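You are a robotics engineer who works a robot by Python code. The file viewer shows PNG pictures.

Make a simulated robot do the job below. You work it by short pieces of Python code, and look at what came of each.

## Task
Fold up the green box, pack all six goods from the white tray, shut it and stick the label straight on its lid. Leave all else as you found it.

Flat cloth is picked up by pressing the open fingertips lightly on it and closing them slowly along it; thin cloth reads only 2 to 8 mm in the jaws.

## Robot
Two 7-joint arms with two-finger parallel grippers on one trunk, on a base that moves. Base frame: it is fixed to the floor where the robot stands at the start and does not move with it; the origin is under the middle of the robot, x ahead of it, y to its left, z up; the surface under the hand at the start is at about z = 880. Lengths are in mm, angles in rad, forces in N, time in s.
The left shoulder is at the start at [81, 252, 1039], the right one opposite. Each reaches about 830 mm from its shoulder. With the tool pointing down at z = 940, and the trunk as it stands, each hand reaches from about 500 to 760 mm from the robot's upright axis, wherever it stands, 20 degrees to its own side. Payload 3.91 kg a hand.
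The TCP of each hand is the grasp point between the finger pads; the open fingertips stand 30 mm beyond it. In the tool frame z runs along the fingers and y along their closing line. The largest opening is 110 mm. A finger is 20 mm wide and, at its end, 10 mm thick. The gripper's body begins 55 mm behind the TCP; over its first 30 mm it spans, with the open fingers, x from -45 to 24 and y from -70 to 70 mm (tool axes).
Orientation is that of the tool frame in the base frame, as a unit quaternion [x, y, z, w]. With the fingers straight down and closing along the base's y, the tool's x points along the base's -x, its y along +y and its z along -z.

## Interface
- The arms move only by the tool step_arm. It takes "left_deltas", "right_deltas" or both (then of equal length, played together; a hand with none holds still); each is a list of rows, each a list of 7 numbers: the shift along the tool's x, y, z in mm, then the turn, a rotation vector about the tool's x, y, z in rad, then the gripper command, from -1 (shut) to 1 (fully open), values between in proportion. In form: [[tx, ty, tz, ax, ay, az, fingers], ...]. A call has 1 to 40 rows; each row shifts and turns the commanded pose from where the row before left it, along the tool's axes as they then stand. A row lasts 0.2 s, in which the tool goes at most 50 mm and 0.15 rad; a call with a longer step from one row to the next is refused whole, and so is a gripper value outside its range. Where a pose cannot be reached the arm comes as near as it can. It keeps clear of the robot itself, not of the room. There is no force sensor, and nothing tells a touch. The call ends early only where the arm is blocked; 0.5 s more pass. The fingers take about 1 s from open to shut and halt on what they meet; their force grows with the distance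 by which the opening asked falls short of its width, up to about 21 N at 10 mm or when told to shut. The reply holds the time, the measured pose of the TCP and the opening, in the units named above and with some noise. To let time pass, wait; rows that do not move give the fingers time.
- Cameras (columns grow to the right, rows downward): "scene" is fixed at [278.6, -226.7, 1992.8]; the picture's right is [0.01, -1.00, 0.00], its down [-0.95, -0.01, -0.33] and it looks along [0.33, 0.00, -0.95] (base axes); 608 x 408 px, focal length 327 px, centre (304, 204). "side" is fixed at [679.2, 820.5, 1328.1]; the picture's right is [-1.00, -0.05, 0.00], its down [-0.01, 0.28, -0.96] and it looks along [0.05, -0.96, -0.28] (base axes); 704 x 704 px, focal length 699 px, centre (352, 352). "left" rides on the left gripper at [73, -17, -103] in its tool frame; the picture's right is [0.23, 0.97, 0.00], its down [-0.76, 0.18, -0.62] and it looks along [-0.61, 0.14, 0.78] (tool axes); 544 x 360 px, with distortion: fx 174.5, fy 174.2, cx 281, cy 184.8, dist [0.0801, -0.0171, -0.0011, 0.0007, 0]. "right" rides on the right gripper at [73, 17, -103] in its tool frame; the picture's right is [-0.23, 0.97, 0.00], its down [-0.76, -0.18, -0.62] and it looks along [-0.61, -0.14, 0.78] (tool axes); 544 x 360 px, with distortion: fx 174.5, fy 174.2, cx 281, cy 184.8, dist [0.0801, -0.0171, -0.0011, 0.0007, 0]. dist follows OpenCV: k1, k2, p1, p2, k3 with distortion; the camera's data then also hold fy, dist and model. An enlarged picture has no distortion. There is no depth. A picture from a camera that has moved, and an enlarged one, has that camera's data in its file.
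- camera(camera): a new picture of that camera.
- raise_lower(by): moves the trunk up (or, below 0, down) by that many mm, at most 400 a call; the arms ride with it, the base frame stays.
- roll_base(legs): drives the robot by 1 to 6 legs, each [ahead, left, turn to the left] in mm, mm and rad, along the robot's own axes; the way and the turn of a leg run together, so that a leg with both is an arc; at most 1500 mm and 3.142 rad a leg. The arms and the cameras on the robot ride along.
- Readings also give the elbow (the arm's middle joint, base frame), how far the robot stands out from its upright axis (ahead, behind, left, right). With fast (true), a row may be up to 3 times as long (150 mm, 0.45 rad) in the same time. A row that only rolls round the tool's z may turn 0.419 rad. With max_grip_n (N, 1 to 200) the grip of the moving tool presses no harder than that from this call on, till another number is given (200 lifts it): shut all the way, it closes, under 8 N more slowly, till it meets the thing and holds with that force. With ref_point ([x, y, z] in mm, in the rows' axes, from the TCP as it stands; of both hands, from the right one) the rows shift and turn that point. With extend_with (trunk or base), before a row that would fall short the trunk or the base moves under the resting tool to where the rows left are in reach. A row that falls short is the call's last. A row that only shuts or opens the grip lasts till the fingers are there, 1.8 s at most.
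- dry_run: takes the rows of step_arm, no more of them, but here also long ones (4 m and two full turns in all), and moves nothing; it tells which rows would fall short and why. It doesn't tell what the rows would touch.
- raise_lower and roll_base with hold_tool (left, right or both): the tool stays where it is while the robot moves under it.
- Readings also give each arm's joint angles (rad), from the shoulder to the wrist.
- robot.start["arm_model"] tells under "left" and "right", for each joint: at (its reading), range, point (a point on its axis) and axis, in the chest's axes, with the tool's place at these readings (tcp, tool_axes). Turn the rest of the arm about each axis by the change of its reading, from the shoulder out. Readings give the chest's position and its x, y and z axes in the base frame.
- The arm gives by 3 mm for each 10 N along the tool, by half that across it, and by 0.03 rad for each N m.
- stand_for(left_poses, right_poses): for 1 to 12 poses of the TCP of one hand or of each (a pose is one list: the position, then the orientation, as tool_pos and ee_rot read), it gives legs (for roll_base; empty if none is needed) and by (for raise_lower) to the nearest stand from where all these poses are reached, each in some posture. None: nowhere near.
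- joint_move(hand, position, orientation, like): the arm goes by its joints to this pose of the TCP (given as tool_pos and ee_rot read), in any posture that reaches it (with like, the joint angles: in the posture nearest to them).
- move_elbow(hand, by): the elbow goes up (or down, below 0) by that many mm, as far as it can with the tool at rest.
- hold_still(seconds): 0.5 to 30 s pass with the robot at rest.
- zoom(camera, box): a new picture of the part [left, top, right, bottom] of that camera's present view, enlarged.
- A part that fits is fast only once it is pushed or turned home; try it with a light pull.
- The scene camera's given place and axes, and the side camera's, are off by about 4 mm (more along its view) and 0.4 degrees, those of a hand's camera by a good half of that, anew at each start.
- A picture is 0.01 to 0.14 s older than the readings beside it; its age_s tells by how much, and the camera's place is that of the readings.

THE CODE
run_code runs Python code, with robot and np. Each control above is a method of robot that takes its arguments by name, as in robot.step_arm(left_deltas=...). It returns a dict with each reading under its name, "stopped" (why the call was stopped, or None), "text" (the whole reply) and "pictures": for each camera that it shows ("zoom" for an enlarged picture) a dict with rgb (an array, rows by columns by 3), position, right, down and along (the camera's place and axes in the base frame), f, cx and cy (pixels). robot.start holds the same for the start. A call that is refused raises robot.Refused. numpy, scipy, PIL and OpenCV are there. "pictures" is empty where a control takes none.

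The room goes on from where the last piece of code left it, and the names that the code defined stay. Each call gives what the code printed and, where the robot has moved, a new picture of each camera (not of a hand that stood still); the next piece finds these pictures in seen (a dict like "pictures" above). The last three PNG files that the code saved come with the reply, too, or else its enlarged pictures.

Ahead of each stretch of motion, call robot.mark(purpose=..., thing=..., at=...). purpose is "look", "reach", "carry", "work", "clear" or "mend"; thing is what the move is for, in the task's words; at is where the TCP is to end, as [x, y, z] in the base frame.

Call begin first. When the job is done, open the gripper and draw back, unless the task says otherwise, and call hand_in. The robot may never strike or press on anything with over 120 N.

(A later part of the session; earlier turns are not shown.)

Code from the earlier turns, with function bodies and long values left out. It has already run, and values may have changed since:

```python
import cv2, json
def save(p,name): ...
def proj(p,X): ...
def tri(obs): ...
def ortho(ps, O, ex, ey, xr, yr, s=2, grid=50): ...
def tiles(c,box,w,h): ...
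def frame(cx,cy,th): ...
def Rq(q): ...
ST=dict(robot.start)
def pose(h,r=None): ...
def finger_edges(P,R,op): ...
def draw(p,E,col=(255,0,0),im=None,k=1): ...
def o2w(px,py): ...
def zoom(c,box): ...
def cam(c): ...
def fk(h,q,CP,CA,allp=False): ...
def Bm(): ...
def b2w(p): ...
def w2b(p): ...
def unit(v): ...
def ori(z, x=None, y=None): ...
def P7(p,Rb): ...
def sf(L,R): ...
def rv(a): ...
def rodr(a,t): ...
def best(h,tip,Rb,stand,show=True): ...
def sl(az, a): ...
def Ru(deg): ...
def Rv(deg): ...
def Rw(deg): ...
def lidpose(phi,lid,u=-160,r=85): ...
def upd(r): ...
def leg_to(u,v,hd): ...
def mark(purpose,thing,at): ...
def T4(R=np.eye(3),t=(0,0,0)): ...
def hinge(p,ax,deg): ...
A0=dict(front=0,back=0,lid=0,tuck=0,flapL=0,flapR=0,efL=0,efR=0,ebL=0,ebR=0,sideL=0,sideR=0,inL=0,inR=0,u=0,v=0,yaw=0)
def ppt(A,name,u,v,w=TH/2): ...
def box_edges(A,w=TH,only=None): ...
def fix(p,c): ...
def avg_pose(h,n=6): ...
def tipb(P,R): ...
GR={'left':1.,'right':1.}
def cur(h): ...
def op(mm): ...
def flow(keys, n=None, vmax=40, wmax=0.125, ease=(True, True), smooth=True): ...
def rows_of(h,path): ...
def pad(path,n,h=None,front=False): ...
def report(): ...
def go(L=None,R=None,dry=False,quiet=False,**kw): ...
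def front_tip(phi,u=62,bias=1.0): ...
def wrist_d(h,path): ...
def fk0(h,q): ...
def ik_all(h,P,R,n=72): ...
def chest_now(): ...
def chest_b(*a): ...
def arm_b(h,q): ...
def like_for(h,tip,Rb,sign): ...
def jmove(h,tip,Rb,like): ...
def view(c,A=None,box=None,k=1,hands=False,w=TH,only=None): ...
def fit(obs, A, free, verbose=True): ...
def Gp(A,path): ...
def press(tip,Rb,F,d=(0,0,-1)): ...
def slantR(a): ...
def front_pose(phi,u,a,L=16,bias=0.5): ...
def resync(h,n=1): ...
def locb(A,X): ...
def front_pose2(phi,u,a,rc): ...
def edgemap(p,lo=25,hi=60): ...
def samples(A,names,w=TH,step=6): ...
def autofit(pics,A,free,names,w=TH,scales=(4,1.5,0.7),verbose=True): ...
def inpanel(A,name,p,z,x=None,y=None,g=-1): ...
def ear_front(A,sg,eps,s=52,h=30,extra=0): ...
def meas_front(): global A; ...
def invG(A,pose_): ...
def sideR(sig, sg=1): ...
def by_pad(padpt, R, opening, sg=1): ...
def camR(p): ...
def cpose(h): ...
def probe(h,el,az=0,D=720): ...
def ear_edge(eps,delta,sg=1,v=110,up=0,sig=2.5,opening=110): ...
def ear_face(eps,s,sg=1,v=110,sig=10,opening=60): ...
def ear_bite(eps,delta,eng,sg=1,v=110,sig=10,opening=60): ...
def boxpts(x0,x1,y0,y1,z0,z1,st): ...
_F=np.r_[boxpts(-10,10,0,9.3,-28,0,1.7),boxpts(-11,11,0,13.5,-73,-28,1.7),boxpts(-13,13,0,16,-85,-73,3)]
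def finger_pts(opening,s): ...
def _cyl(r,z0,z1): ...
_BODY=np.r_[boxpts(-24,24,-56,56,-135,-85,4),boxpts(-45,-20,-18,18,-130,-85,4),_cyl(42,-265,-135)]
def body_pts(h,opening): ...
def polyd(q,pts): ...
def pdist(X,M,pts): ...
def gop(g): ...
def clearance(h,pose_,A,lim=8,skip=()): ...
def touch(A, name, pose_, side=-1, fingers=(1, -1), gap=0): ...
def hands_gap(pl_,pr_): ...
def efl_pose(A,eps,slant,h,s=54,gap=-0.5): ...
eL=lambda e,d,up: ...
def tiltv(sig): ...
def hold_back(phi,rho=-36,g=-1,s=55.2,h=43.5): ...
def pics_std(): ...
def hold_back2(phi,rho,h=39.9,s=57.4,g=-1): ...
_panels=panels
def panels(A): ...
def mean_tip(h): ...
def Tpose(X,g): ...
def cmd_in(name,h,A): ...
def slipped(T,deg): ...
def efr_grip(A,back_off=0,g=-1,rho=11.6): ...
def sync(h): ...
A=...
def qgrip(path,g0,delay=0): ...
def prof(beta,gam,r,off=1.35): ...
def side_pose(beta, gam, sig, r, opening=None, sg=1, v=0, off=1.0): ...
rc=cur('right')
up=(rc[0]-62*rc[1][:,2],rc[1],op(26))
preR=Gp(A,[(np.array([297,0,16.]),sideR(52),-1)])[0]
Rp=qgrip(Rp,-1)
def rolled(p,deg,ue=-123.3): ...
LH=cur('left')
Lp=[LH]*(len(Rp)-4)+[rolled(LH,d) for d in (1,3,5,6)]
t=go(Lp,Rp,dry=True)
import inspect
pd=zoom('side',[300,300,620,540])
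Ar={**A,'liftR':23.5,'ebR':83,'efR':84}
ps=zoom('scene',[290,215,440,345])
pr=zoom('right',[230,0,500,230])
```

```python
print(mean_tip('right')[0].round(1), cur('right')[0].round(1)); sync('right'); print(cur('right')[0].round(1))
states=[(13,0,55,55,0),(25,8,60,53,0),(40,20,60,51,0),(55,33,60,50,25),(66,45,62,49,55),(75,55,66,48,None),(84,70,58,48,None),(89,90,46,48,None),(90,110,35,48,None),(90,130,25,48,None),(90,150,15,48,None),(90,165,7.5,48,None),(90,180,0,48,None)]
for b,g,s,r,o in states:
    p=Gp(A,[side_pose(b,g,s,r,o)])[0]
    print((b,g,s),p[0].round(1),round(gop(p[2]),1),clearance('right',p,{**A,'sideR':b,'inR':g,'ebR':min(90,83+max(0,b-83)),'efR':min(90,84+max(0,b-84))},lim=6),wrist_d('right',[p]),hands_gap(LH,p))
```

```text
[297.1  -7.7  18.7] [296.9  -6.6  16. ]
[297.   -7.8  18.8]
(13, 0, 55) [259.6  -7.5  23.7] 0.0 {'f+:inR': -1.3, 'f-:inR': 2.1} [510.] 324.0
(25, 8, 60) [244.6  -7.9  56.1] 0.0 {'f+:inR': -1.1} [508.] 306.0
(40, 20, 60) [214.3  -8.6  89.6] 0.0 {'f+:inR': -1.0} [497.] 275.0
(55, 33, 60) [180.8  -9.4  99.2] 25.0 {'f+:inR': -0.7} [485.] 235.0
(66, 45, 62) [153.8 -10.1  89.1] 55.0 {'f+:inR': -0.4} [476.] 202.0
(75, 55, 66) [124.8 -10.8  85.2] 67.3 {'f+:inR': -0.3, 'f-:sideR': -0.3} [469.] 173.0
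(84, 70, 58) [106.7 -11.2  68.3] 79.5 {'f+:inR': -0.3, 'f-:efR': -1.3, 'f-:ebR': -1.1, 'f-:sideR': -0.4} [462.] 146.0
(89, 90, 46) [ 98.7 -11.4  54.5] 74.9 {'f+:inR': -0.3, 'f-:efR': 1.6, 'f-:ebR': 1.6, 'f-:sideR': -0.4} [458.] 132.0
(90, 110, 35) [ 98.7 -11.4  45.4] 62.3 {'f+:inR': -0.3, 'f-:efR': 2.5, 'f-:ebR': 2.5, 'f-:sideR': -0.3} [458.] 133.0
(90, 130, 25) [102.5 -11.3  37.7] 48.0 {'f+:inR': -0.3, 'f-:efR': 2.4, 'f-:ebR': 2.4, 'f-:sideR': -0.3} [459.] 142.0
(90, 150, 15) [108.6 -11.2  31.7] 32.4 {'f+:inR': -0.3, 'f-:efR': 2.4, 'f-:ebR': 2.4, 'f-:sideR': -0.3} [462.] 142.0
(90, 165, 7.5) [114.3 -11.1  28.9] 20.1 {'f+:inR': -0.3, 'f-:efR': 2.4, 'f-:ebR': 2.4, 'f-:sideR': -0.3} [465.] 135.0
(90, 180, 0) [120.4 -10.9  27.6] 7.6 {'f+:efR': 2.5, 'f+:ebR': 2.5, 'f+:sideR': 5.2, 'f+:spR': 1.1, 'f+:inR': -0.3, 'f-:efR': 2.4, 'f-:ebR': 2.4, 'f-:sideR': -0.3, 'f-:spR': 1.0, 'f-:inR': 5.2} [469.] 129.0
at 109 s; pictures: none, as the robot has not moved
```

```python
K=[Gp(A,[side_pose(b,g,s,r,o)])[0] for b,g,s,r,o in states]
k0=(np.array([263,-7.5,19.5]),Rw(A['yaw'])@sideR(54),-1)
R1=flow([cur('right'),k0],n=3,ease=(True,False))+flow([k0,K[0],K[1],K[2]],n=8,ease=(False,True))
L1=[cur('left')]*3+flow([cur('left'),LH],n=4,ease=(True,True))
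for p in R1: print(p[0].round(1),p[2])
t=go(L1,R1,dry=True)
mark('work','right side wall of the box',K[2][0]-30*K[2][1][:,2])
go(L1,R1)
B={**A,'sideR':40,'inR':20,'ebR':83,'efR':84}
ps=zoom('scene',[290,215,440,345]); save(draw(ps,box_edges(B)),'a.png')
pr=cam('right'); save(draw(pr,box_edges(B,0),k=2),'c.png')
pd=zoom('side',[470,270,620,470]); save(draw(pd,box_edges(B)),'b.png')
```

```text
[291.3  -7.8  18.9] -1.0
[279.2  -7.7  19.2] -1.0
[263.   -7.5  19.5] -1.0
[256.7  -7.5  29. ] -1.0
[252.1  -7.6  39.9] -1.0
[247.5  -7.8  50.8] -1.0
[241.4  -7.9  60.9] -1.0
[233.8  -8.1  70.6] -1.0
[225.1  -8.3  79.9] -1.0
[217.8  -8.5  86.6] -1.0
[214.3  -8.6  89.6] -1.0
left 11 rows, max 1.7 0.036
right 11 rows, max 15.9 0.033
every row is in reach
["left joints allow a turn about the tool's z of: [1.92, -4.712]", "right joints allow a turn about the tool's z of: [2.793, -3.665]"]
left tip [-121.    20.6   27.7] err [0.6 2.1 2.8] rot err [-0.    -0.005  0.003] open 2.1 q [ 2.39  0.59 -1.71  2.23 -2.16  1.58 -1.37] elbow [-423. -117.  222.]
right tip [214.   -8.4  88.9] err [-0.3  0.2 -0.7] rot err [ 0.004 -0.004 -0.003] open 0.2 q [ 2.04  1.04 -1.28  1.57  2.47 -1.32  0.38] elbow [ 505. -290.  144.]
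at 112 s; pictures: scene, right, left, side, a.png, c.png, b.png
```

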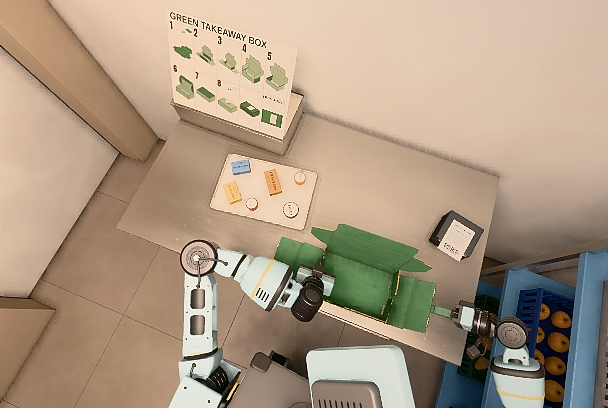

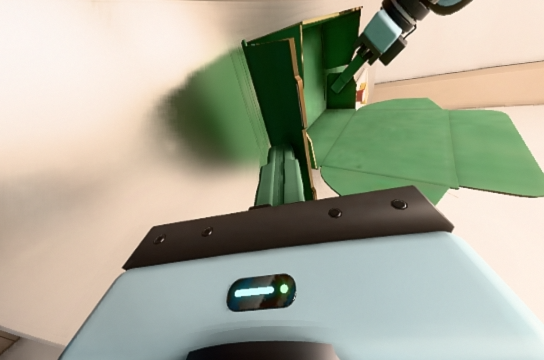

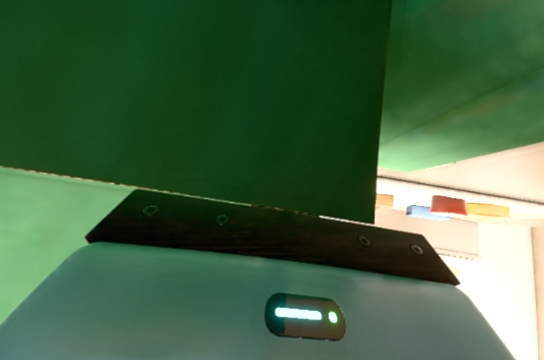

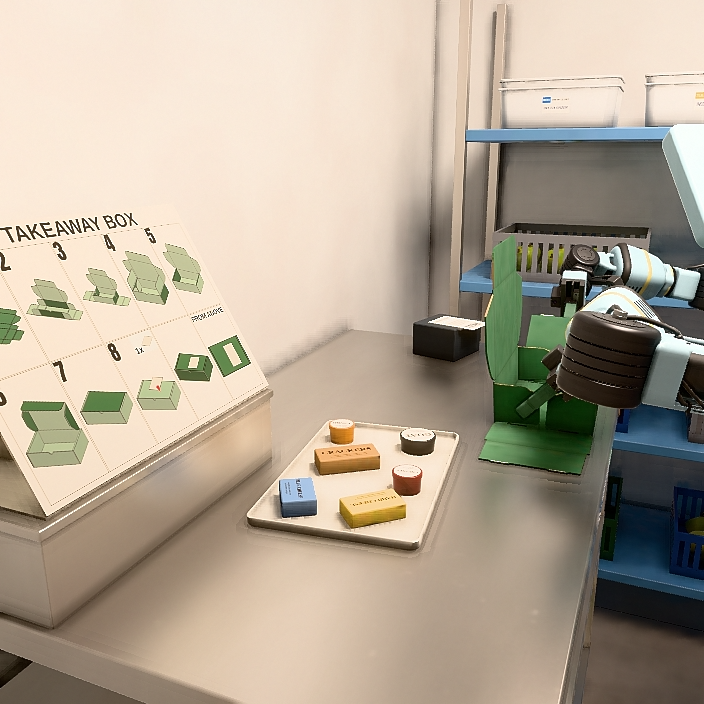

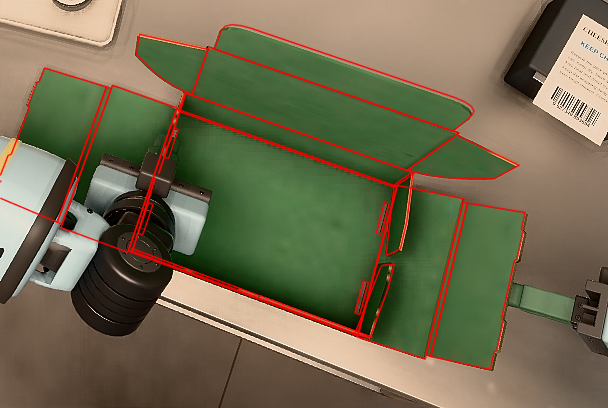

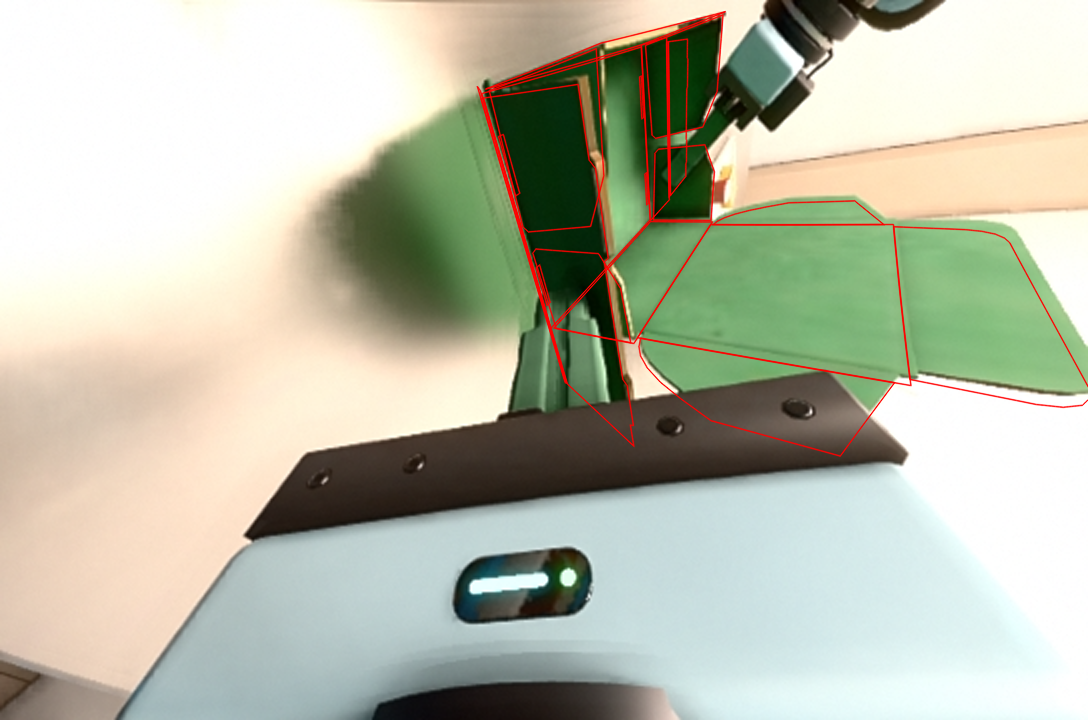

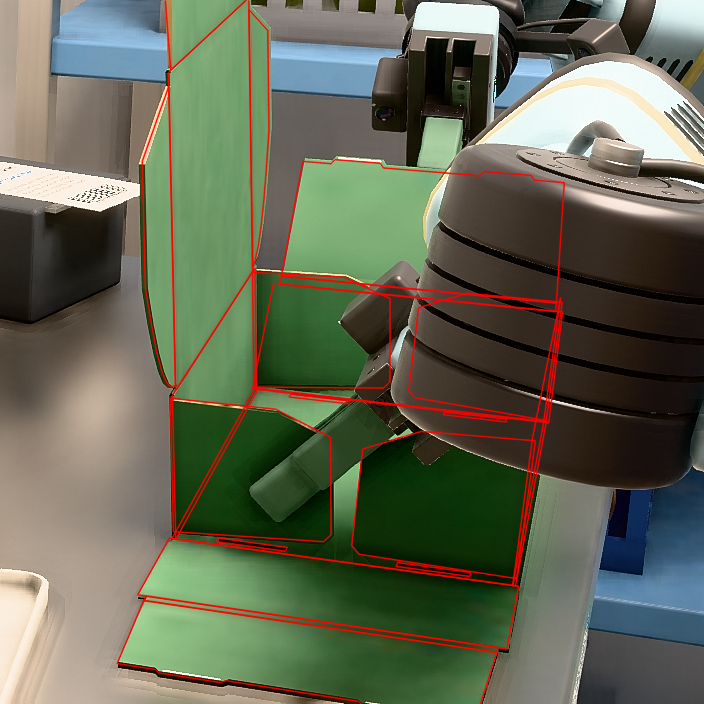

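```python
B=autofit([ps,pd],{**B,'liftR':1},['u','v','yaw','sideR','inR','back','liftR'],['inR','sideR','sideL','inL','tuck','flapR','flapL'])
R2=qgrip(flow([cur('right'),K[3],K[4],K[5]],n=9),-1)
for p in R2: print(p[0].round(1),round(gop(p[2]),1))
mark('work','right side wall of the box',K[5][0]-30*K[5][1][:,2])
go([cur('left')],R2)
B={**B,'sideR':75,'inR':55}
ps=zoom('scene',[290,215,440,345]); save(draw(ps,box_edges(B)),'a.png')
pr=cam('right'); save(draw(pr,box_edges(B,0),k=2),'c.png')
pd=zoom('side',[470,270,620,470]); save(draw(pd,box_edges(B)),'b.png')
```

```text
{'u': -0.6, 'v': -14.5, 'yaw': 1.3, 'sideR': 49.4, 'inR': 1.9, 'back': 86.0, 'liftR': -0.3} inliers 0.4
[209.7  -8.7  92.2] 3.4
[199.9  -9.   96.3] 10.5
[187.2  -9.3  98.9] 20.1
[174.8  -9.6  98.1] 31.6
[162.8  -9.9  92.5] 45.0
[150.8 -10.2  88.4] 56.3
[138.5 -10.5  86.3] 61.5
[129.2 -10.7  85.3] 65.4
[124.8 -10.8  85.2] 65.4
["left joints allow a turn about the tool's z of: [1.92, -4.712]", "right joints allow a turn about the tool's z of: [2.793, -3.665]"]
left tip [-121.3   20.6   27.7] err [0.4 2.1 2.8] rot err [ 0.002 -0.004  0.006] open 2.1 q [ 2.38  0.59 -1.72  2.23 -2.18  1.58 -1.36] elbow [-426. -122.  222.]
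right tip [124.4 -10.9  84.4] err [-0.5 -0.1 -0.8] rot err [ 0.006 -0.005  0.002] open 65.0 q [ 1.95  0.93 -1.25  1.69  2.45 -1.1   0.44] elbow [ 482. -266.  126.]
at 114 s; pictures: scene, right, side, a.png, c.png, b.png
```

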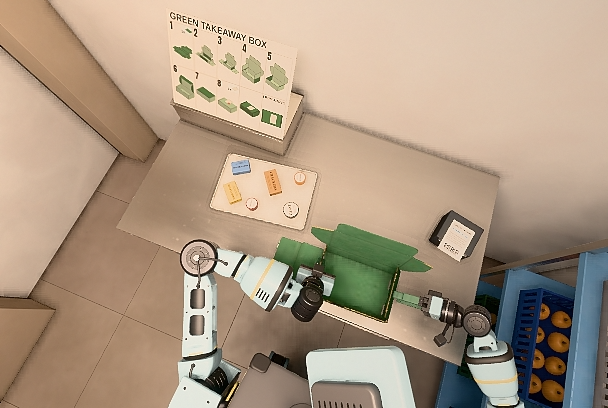

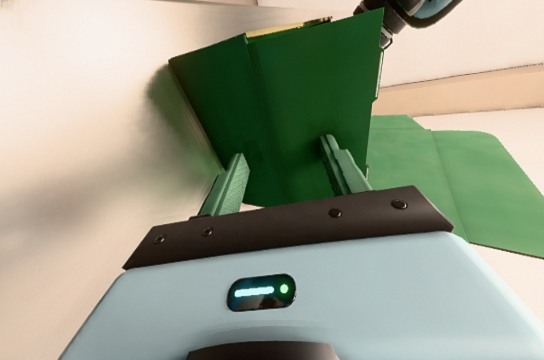

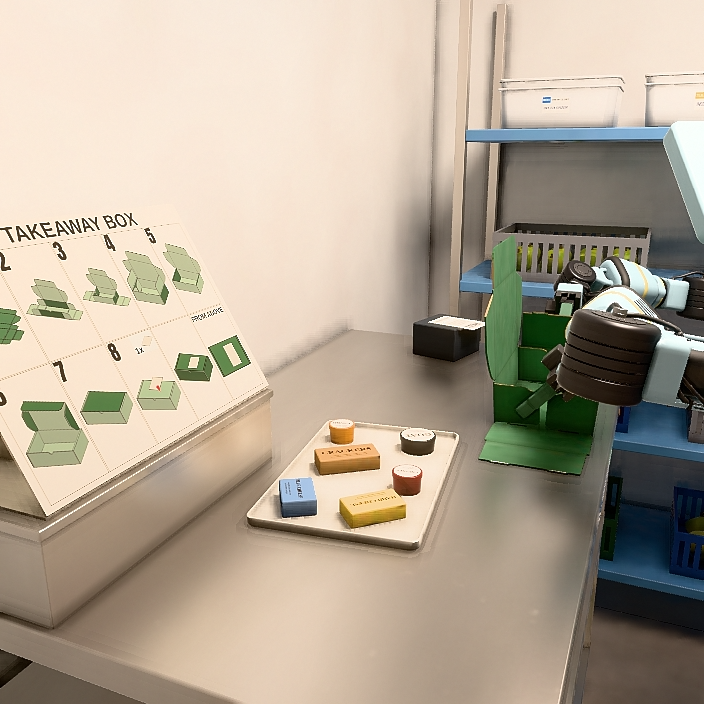

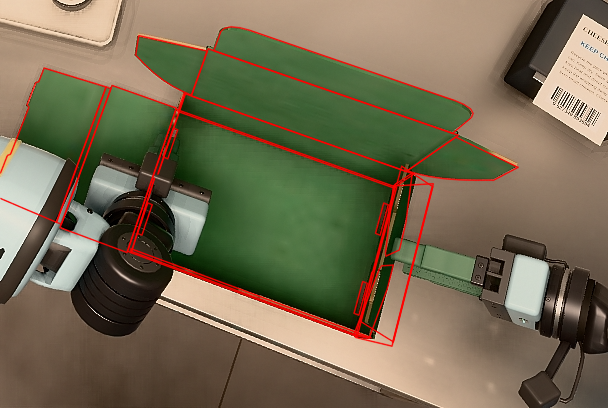

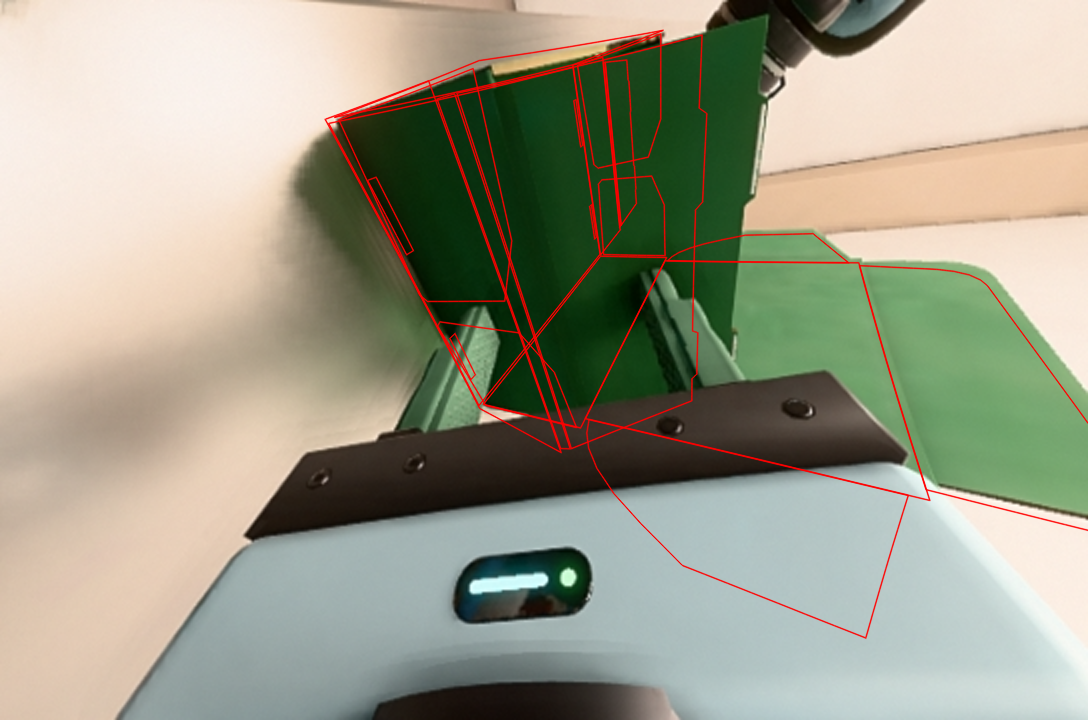

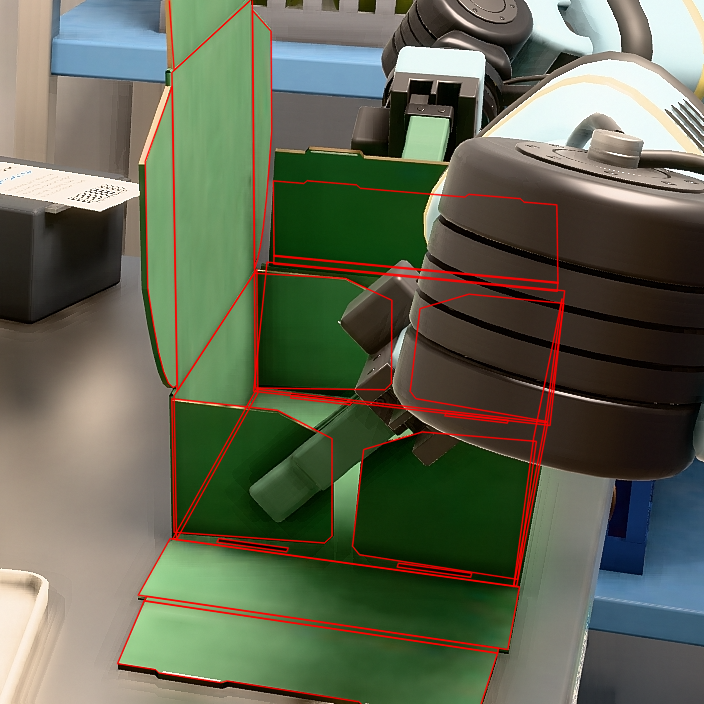

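```python
B={**B,'sideR':89,'inR':18}
pz=zoom('right',[160,0,420,200])
B=autofit([ps,pd,pz],B,['sideR','inR'],['inR','sideR','spR'],w=1.3)
save(draw(ps,box_edges(B)),'a.png');save(draw(pz,box_edges(B,0,['inR','sideR','spR','front'])),'c.png');save(draw(pd,box_edges(B)),'b.png')
t,R=mean_tip('right');o=ST['right_opening']
Gi=np.linalg.inv(T4(Rw(B['yaw']),[B['u'],B['v'],0]))
for s in (1,-1): print((Gi@np.r_[t+s*o/2*R[:,1],1]).round(1))
print(prof(B['sideR'],B['inR'],45))
```

```text
{'sideR': 90.3, 'inR': 13.1} inliers 0.31
[111.3   1.  113.8   1. ]
[138.1   1.5  54.5   1. ]
(array([122.906,  75.549]), array([122.236,  81.109]), array([113.091, 125.19 ]))
at 114 s; pictures: a.png, c.png, b.png
```

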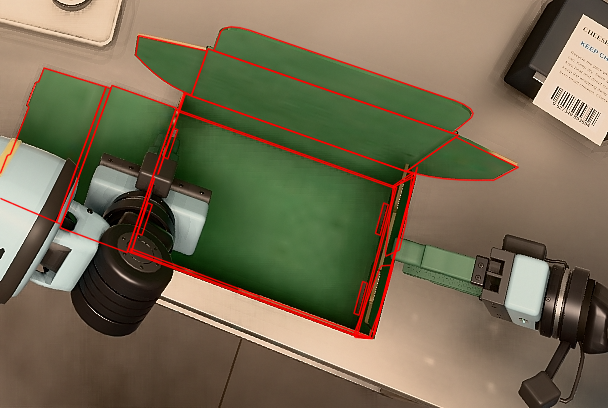

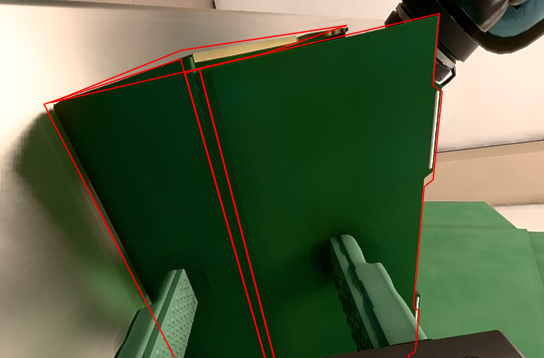

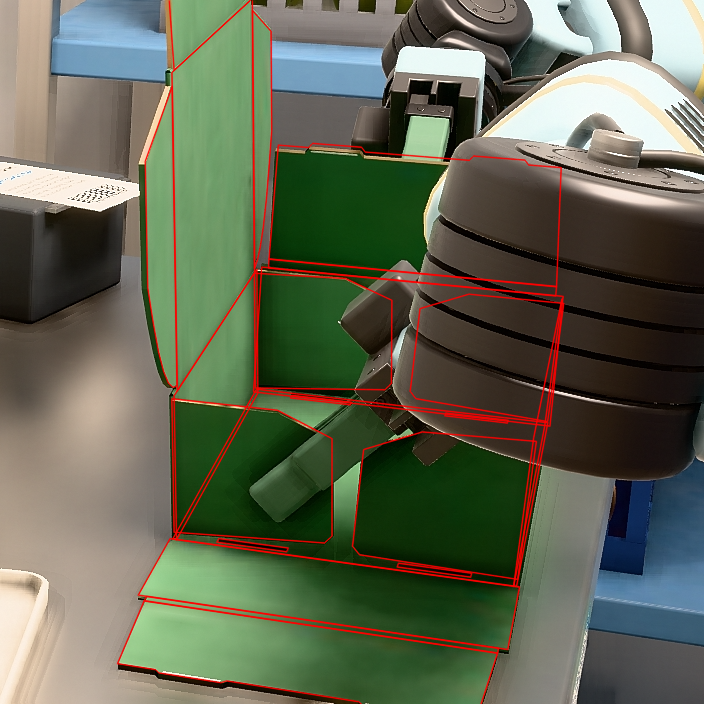

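```python
A={**A,'u':-0.3,'v':-14.2,'yaw':1.35,'back':85.9}
def side_pose2(beta,gam,sig,r,gap=1.0,sg=1,v=0,opening=None,off=1.2):
    S1,S2,C=prof(beta,gam,r,off);s=np.radians(sig);y=np.array([-np.cos(s),np.sin(s)]);psi=beta+gam
    k=np.clip((180-sig-psi)/12+0.5,0,1);pad=C-8.5*k*y
    if opening is None:
        b=np.radians(beta);n=np.array([np.sin(b),-np.cos(b)]);opening=((pad-np.array([123.3,1.35]))@n-1.35-gap)/(y@n)
    c=pad-y*opening/2
    return np.array([sg*c[0],v,c[1]]),sideR(sig,sg),op(opening)
S2=[(90,38,63,35,7),(90,60,56,36,3),(90,90,44,39,1),(90,110,34,42,0.5),(90,130,24,44,0.5),(90,150,14,46,0.3)]
K2=[Gp(A,[side_pose2(b,g,s,r,gp)])[0] for b,g,s,r,gp in S2]
for p in K2: print(p[0].round(1),round(gop(p[2]),1))
R3=qgrip(flow([cur('right')]+K2,n=16),GR['right'])
for p in R3: print(p[0].round(1),round(gop(p[2]),1),end=' | ')
t=go([cur('left')],R3,dry=True)
```

```text
[115.9 -11.5  79. ] 67.8
[108.5 -11.6  71.5] 67.5
[102.7 -11.8  58.8] 63.0
[101.7 -11.8  49.9] 55.9
[104.1 -11.7  41.3] 45.3
[109.1 -11.6  33.9] 32.1
[120.4 -11.2  82.2] 65.4 | [114.3 -11.5  77.6] 65.4 | [110.2 -11.6  73.7] 65.4 | [107.5 -11.7  70. ] 65.4 | [105.3 -11.7  66.1] 65.4 | [103.6 -11.8  62.2] 65.4 | [102.6 -11.8  58.5] 65.4 | [102.1 -11.8  55.1] 60.1 | [101.7 -11.8  51.9] 60.1 | [101.7 -11.8  48.7] 54.5 | [102.5 -11.8  45.5] 50.6 | [103.7 -11.7  42.4] 46.7 | [105.  -11.7  39.5] 42.3 | [106.7 -11.7  36.8] 37.4 | [108.3 -11.6  34.8] 33.8 | [109.1 -11.6  33.9] 33.8 | left 16 rows, max 0.0 0.0
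right 16 rows, max 7.5 0.064
every row is in reach
at 114 s; pictures: scene, side
```

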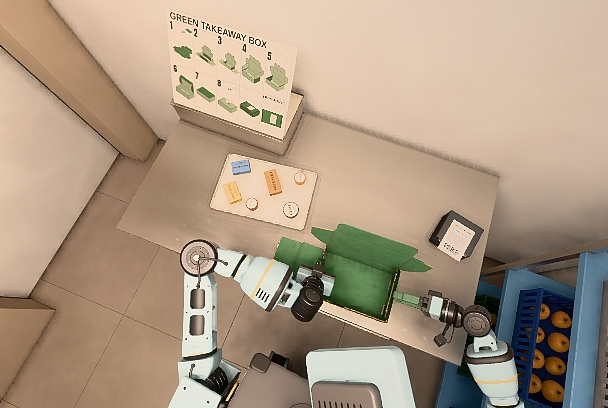

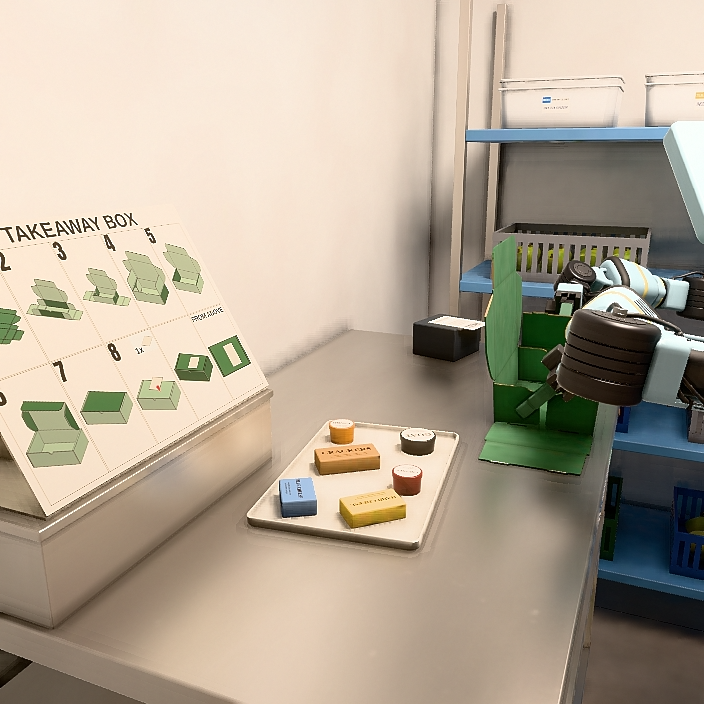

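```python
mark('work','right inner wall of the box',K2[-1][0]-30*K2[-1][1][:,2])
go([cur('left')],R3)
B={**A,'sideR':90,'inR':149,'ebR':90,'efR':90}
ps=zoom('scene',[290,215,440,345]); save(draw(ps,box_edges(B,only=['floor','front','back','inR','sideR','sideL','inL','lid'])),'a.png')
pr=cam('right'); save(draw(pr,box_edges(B,0,['inR','sideR','spR','floor']),k=2),'c.png')
pd=zoom('side',[470,270,620,470]); save(draw(pd,box_edges(B,only=['floor','front','back','inR','sideR','sideL','inL','lid'])),'b.png')
```

```text
["left joints allow a turn about the tool's z of: [1.92, -4.712]", "right joints allow a turn about the tool's z of: [2.094, -4.014]"]
left tip [-121.5   20.5   27.7] err [0.2 2.  2.8] rot err [ 0.001 -0.002  0.002] open 2.1 q [ 2.38  0.59 -1.72  2.23 -2.18  1.58 -1.36] elbow [-426. -122.  222.]
right tip [106.9 -11.4  33. ] err [-2.2  0.2 -0.9] rot err [ 0.004 -0.004 -0.004] open 34.1 q [ 2.38  0.62 -1.62  1.73  1.89 -1.42  1.  ] elbow [ 405. -197.  223.]
at 117 s; pictures: scene, right, side, a.png, c.png, b.png
```

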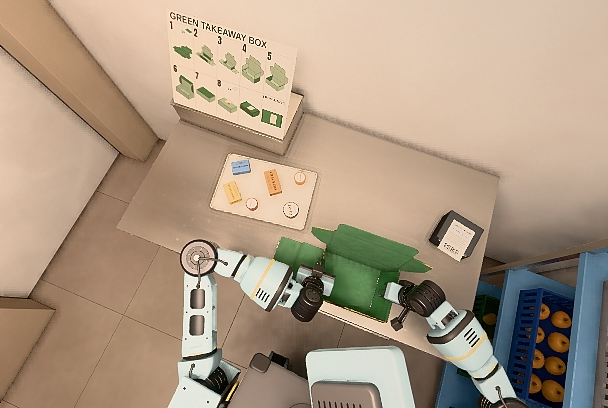

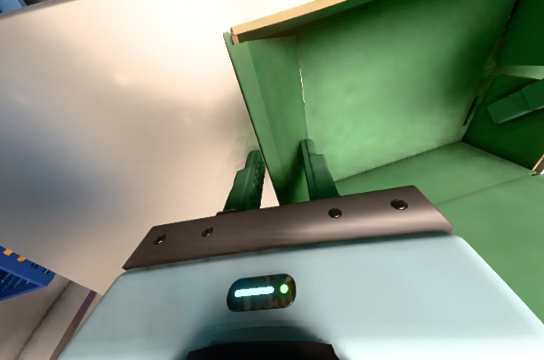

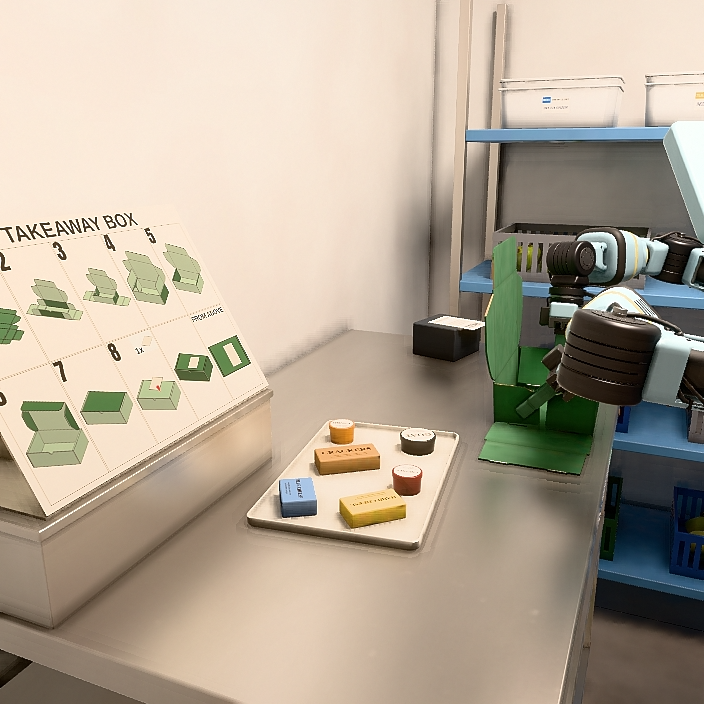

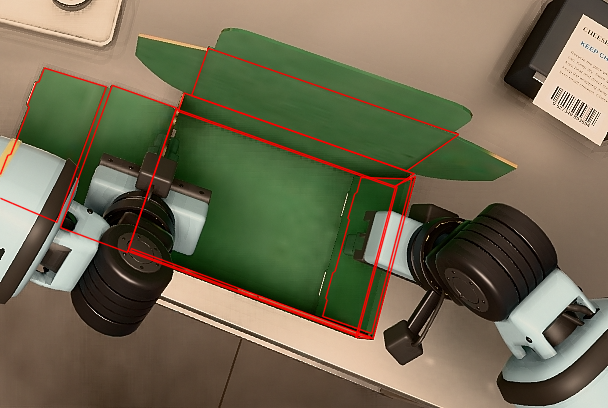

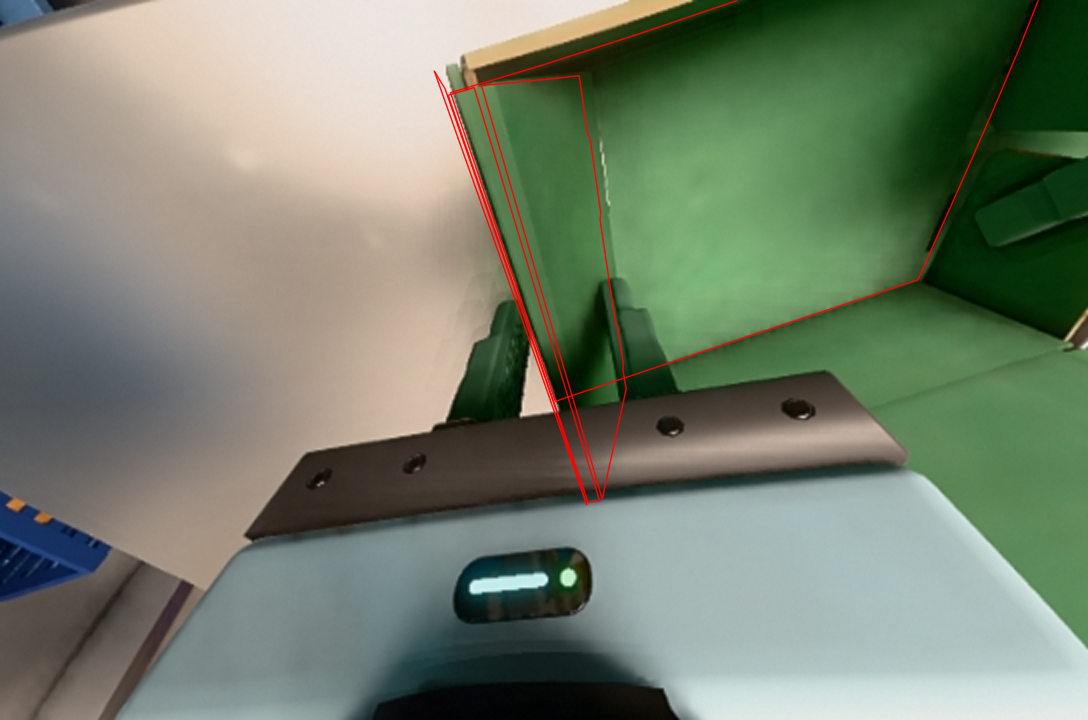

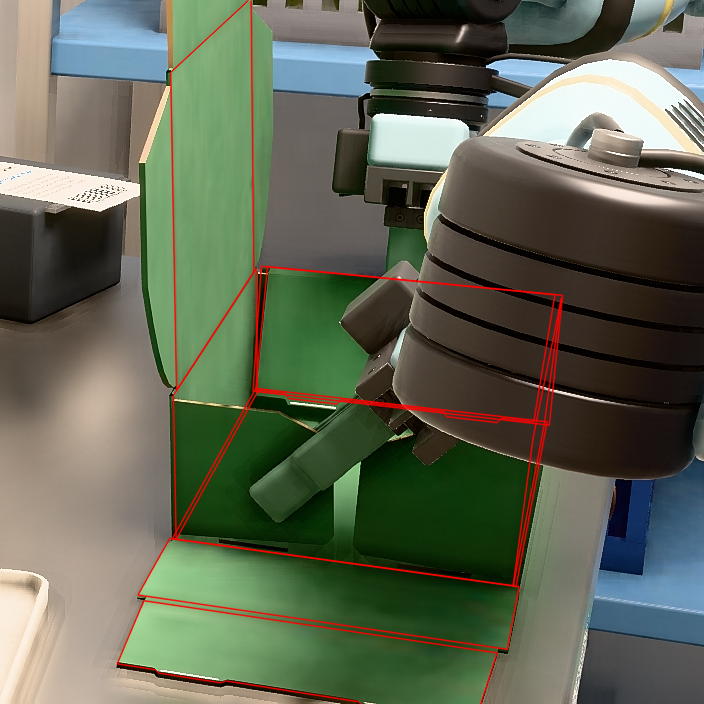

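```python
t,R=mean_tip('right');print(t.round(1),cur('right')[0].round(1))
e=np.array([1.2,0,0.5])
k1=Gp(A,[side_pose2(90,165,7,46.5,0.3)])[0];k2=Gp(A,[side_pose2(90,180,0,46.5,0)])[0]
k1=(k1[0]+e*0.6,k1[1],k1[2]);k2=(k2[0]+e,k2[1],k2[2])
R4=qgrip(flow([cur('right'),k1,k2],n=6),GR['right'])
R4+=[(k2[0],k2[1],-1)]*2+[(k2[0]-[0,0,d],k2[1],-1) for d in (3,6,8,8)]
for p in R4: print(p[0].round(1),round(gop(p[2]),1),end=' | ')
mark('work','right inner wall of the box',k2[0]-30*k2[1][:,2]-[0,0,8])
go([cur('left')],R4)
B={**A,'sideR':90,'inR':180,'ebR':90,'efR':90}
ps=zoom('scene',[330,255,410,325]); save(ps,'a.png')
pr=zoom('right',[170,0,400,220]); save(pr,'c.png')
pd=zoom('side',[510,330,600,420]); save(pd,'b.png')
```

```text
[107.1 -11.   33.1] [109.1 -11.6  33.9]
[110.1 -11.6  33.2] 33.8 | [112.2 -11.6  31.9] 26.8 | [115.1 -11.5  30.7] 20.5 | [118.1 -11.4  30. ] 14.6 | [120.4 -11.4  29.6] 10.2 | [121.4 -11.4  29.6] 10.2 | [121.4 -11.4  29.6] 0 | [121.4 -11.4  29.6] 0 | [121.4 -11.4  26.6] 0 | [121.4 -11.4  23.5] 0 | [121.4 -11.4  21.5] 0 | [121.4 -11.4  21.5] 0 | ["left joints allow a turn about the tool's z of: [1.92, -4.712]", "right joints allow a turn about the tool's z of: [2.269, -4.014]"]
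left tip [-120.6   20.    27.3] err [1.  1.4 2.4] rot err [ 0.001 -0.003 -0.001] open 2.5 q [ 2.38  0.59 -1.72  2.23 -2.17  1.58 -1.37] elbow [-424. -118.  222.]
right tip [114.6 -10.2  33.1] err [-6.9  1.1 11.6] rot err [0.011 0.018 0.   ] open 21.4 q [ 2.45  0.52 -1.69  1.7   1.83 -1.54  1.05] elbow [ 376. -181.  247.]
at 120 s; pictures: scene, right, side, a.png, c.png, b.png
```

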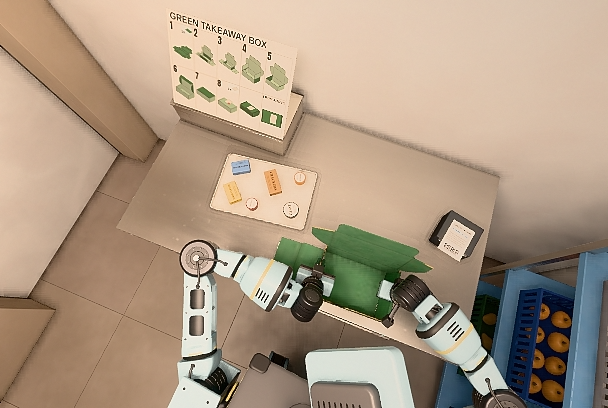

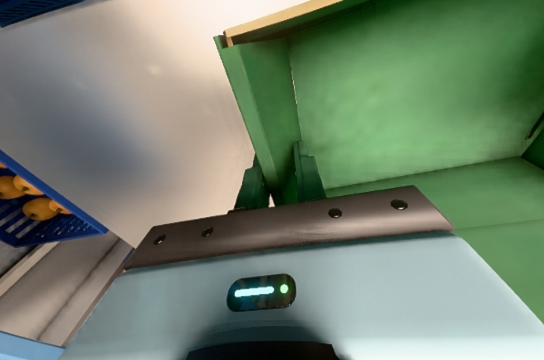

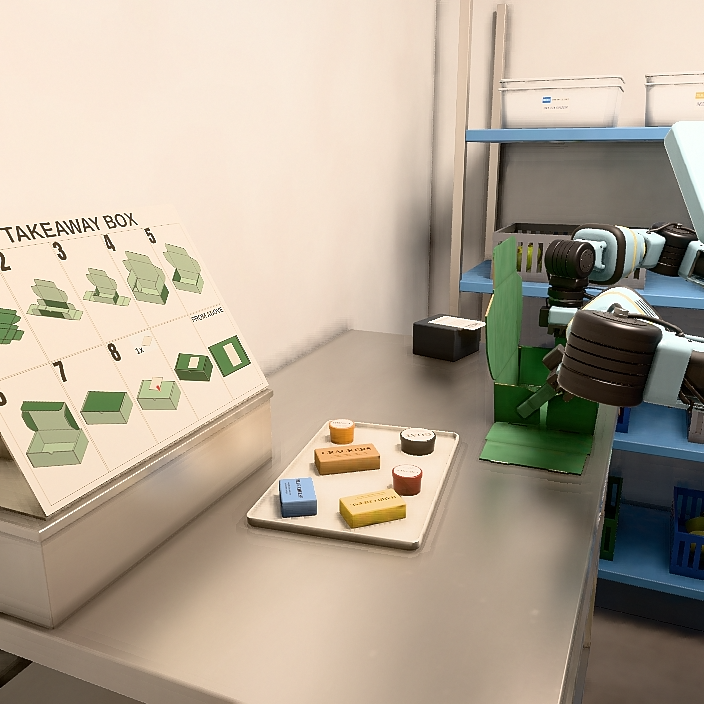

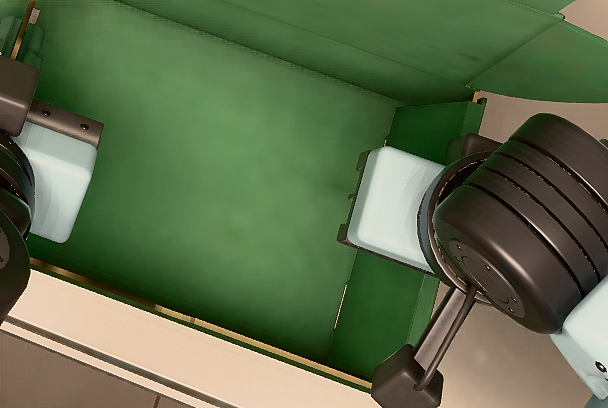

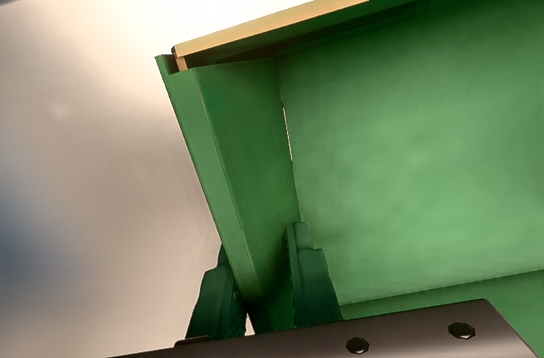

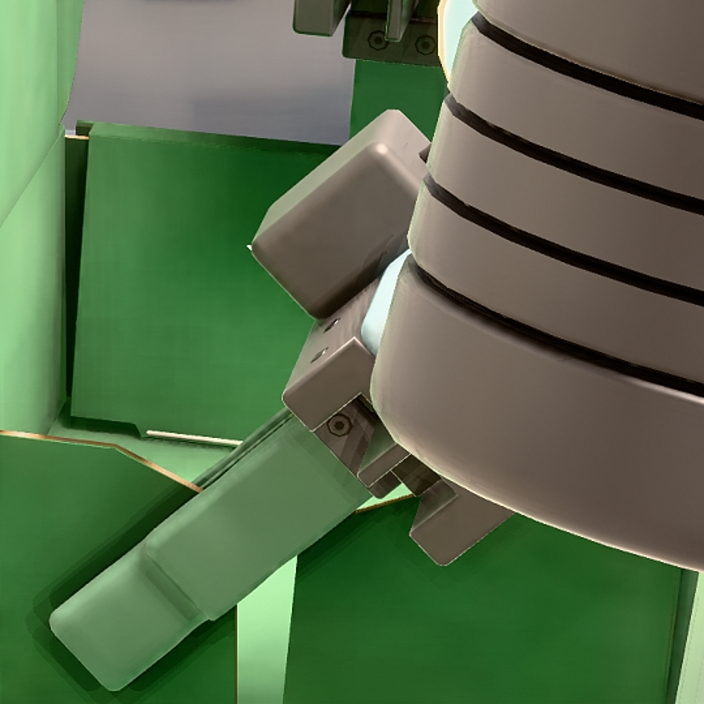

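```python
src=inspect.getsource(_panels).replace("def panels(A)","def _panels(A)").replace("Sd@hinge((s*197.5,0),ax,A['in'+n]/2)","Sd@hinge((s*197.5,0),ax,A['in'+n]/2+A['sk'+n])").replace("Sp@hinge((s*203,0),ax,A['in'+n]/2)","Sp@hinge((s*203,0),ax,A['in'+n]/2-A['sk'+n])")
A0['skL']=0;A0['skR']=0
exec(src)
p1=zoom('right',[205,20,285,80]); p2=zoom('right',[260,40,340,140]); p3=zoom('side',[512,335,562,395]); p4=zoom('scene',[365,262,405,325])
B={**A,'sideR':90,'inR':163,'ebR':90,'efR':90}
def mont(ims,h=500):
    return np.concatenate([cv2.resize(i,(int(i.shape[1]*h/i.shape[0]),h),interpolation=cv2.INTER_CUBIC) for i in ims],1)
def bright(im,g=0.6): return (255*(im/255.)**g).astype(np.uint8)
save(mont([bright(p1['rgb']),bright(p2['rgb'])],600),'a.png')
save(mont([bright(p3['rgb']),draw(p3,box_edges(B,0,['inR','spR','sideR','ebR','floor']),im=bright(p3['rgb']))],700),'b.png')
save(mont([bright(p4['rgb']),draw(p4,box_edges(B,0,['inR','spR','sideR','floor']),im=bright(p4['rgb']))],700),'c.png')
print(mean_tip('right')[0].round(1))
```

```text
[114.7 -10.5  33.1]
at 120 s; pictures: a.png, b.png
```

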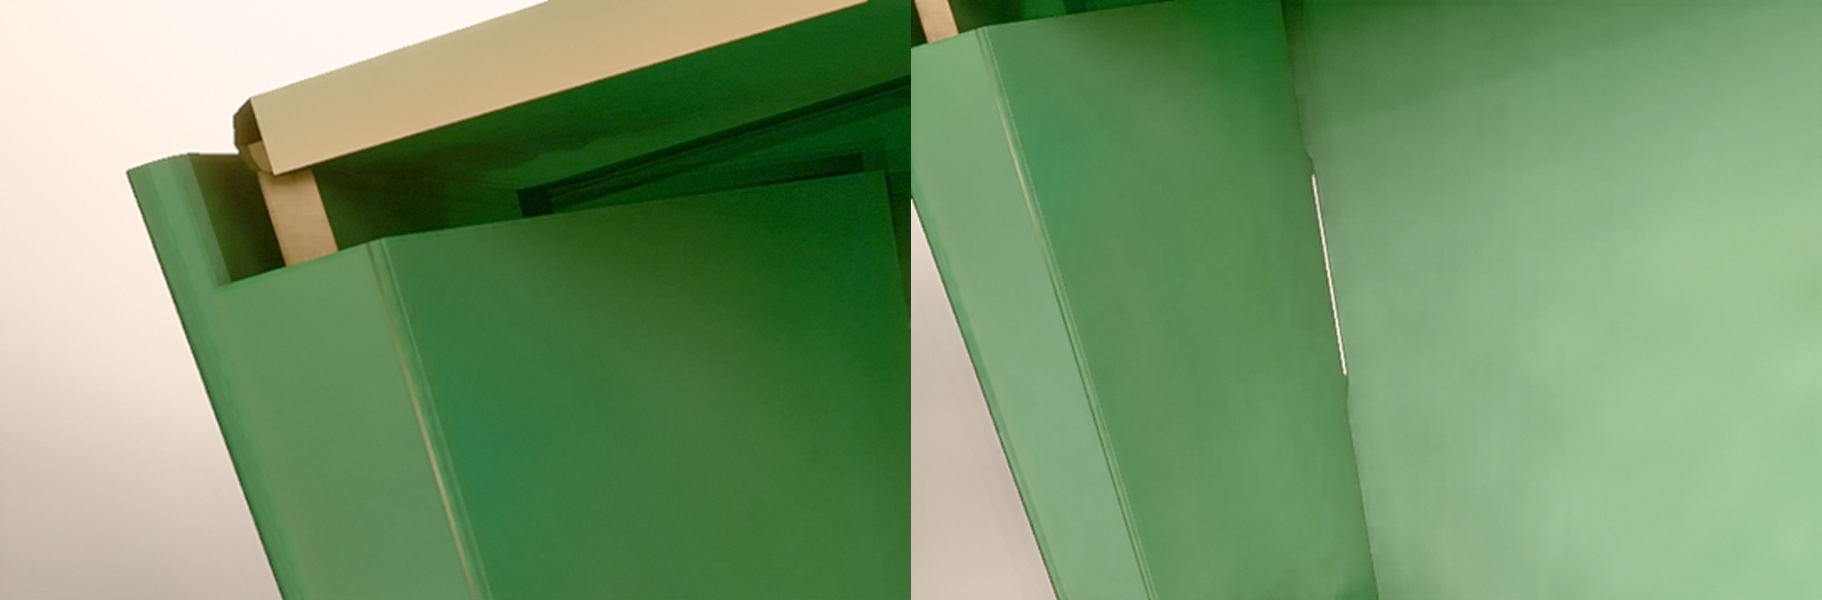

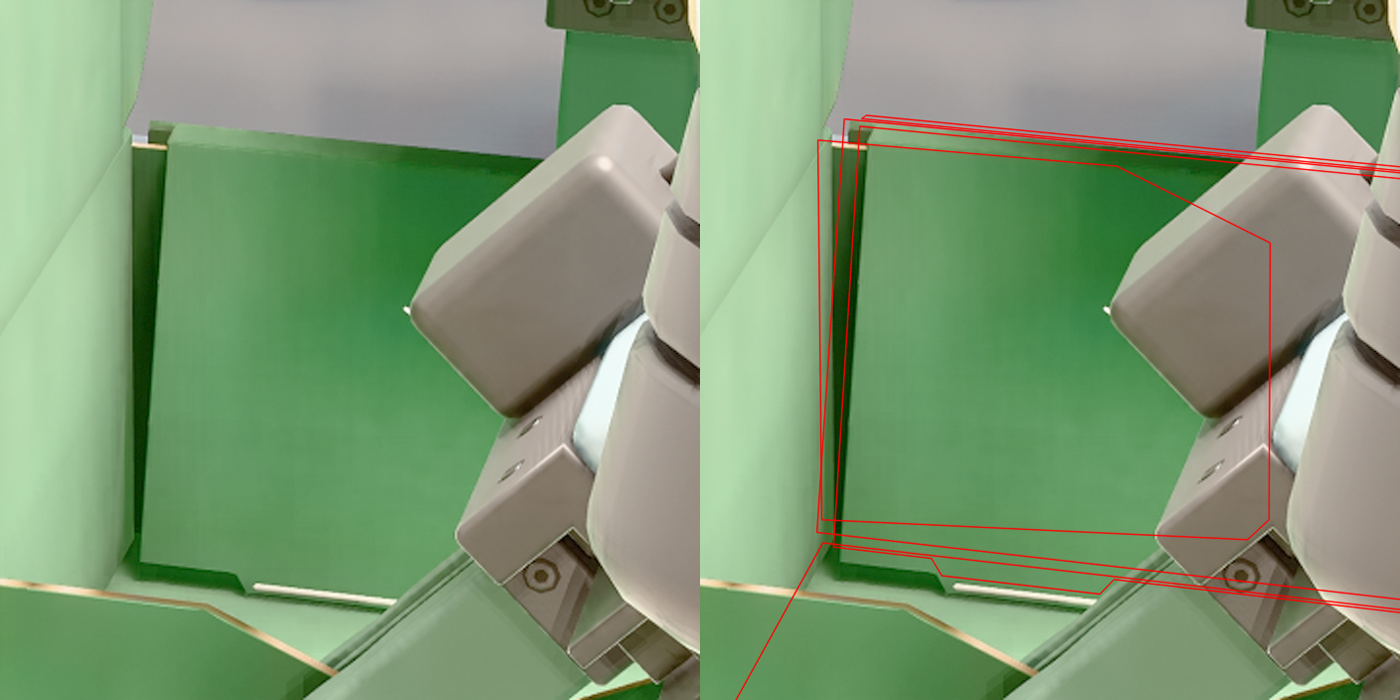

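```python
def pinchP(sig,o,d,g=None,sg=1,v=0,P=(124.65,76)):
    s=np.radians(sig);z=np.array([-np.sin(s),-np.cos(s)]);y=np.array([-np.cos(s),np.sin(s)])
    c=np.array(P)+d*z+y*o/2
    return np.array([sg*c[0],v,c[1]]),sideR(sig,sg),op(o) if g is None else g
E=lambda p:(p[0]+e,p[1],p[2])
G1=lambda p:E(Gp(A,[p])[0])
a0=G1(pinchP(0,22,43,op(25)));a1=G1(pinchP(-8,37,52));a2=G1(pinchP(-8,16,52));a3=G1(pinchP(0,8,52,-1))
R5=flow([cur('right'),a0],n=2);R5=[(p[0],p[1],g) for p,g in zip(R5,(op(21),op(25)))]
R5+=qgrip(flow([a0,a1],n=4),op(25))
R5+=[(p[0],p[1],g) for p,g in zip(flow([a1,a2],n=4,ease=(False,False)),(op(31),op(24),op(17),op(9)))]
R5+=[(p[0],p[1],-1) for p in flow([a2,a3],n=3,ease=(False,False))]
for p in R5: print(p[0].round(1),round(gop(p[2]),1),end=' | ')
mark('mend','right inner wall of the box',a3[0]-30*a3[1][:,2])
go([cur('left')],R5)
p1=zoom('right',[205,20,305,95]); p3=zoom('side',[512,335,562,395]); p4=zoom('right',[170,0,400,220])
B={**A,'sideR':90,'inR':180,'ebR':90,'efR':90}
save(mont([bright(p1['rgb']),bright(p4['rgb'])],600),'a.png')
save(mont([bright(p3['rgb']),draw(p3,box_edges(B,0,['inR','spR','sideR','ebR','floor']),im=bright(p3['rgb']))],700),'b.png')
```

```text
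[118.  -11.4  27.5] 21.0 | [114.5 -11.5  33.5] 25.0 | [114.5 -11.5  31.7] 25.0 | [114.5 -11.5  28. ] 31.0 | [114.4 -11.5  24.2] 35.1 | [114.4 -11.5  22.4] 35.1 | [117.  -11.5  22.8] 31.0 | [119.6 -11.4  23.2] 24.0 | [122.2 -11.3  23.5] 17.0 | [124.8 -11.3  23.9] 9.0 | [123.7 -11.3  24.1] 0 | [122.6 -11.3  24.3] 0 | [121.5 -11.4  24.5] 0 | ["left joints allow a turn about the tool's z of: [1.92, -4.712]", "right joints allow a turn about the tool's z of: [2.269, -4.014]"]
left tip [-120.7   19.8   27.4] err [0.9 1.3 2.5] rot err [ 0.003 -0.001  0.005] open 2.3 q [ 2.39  0.59 -1.72  2.23 -2.17  1.58 -1.37] elbow [-424. -118.  222.]
right tip [119.  -10.5  25.2] err [-2.5  0.9  0.7] rot err [ 0.008 -0.011 -0.004] open 8.8 q [ 2.46  0.51 -1.72  1.7   1.82 -1.55  1.06] elbow [ 378. -179.  248.]
at 123 s; pictures: scene, right, side, a.png, b.png
```

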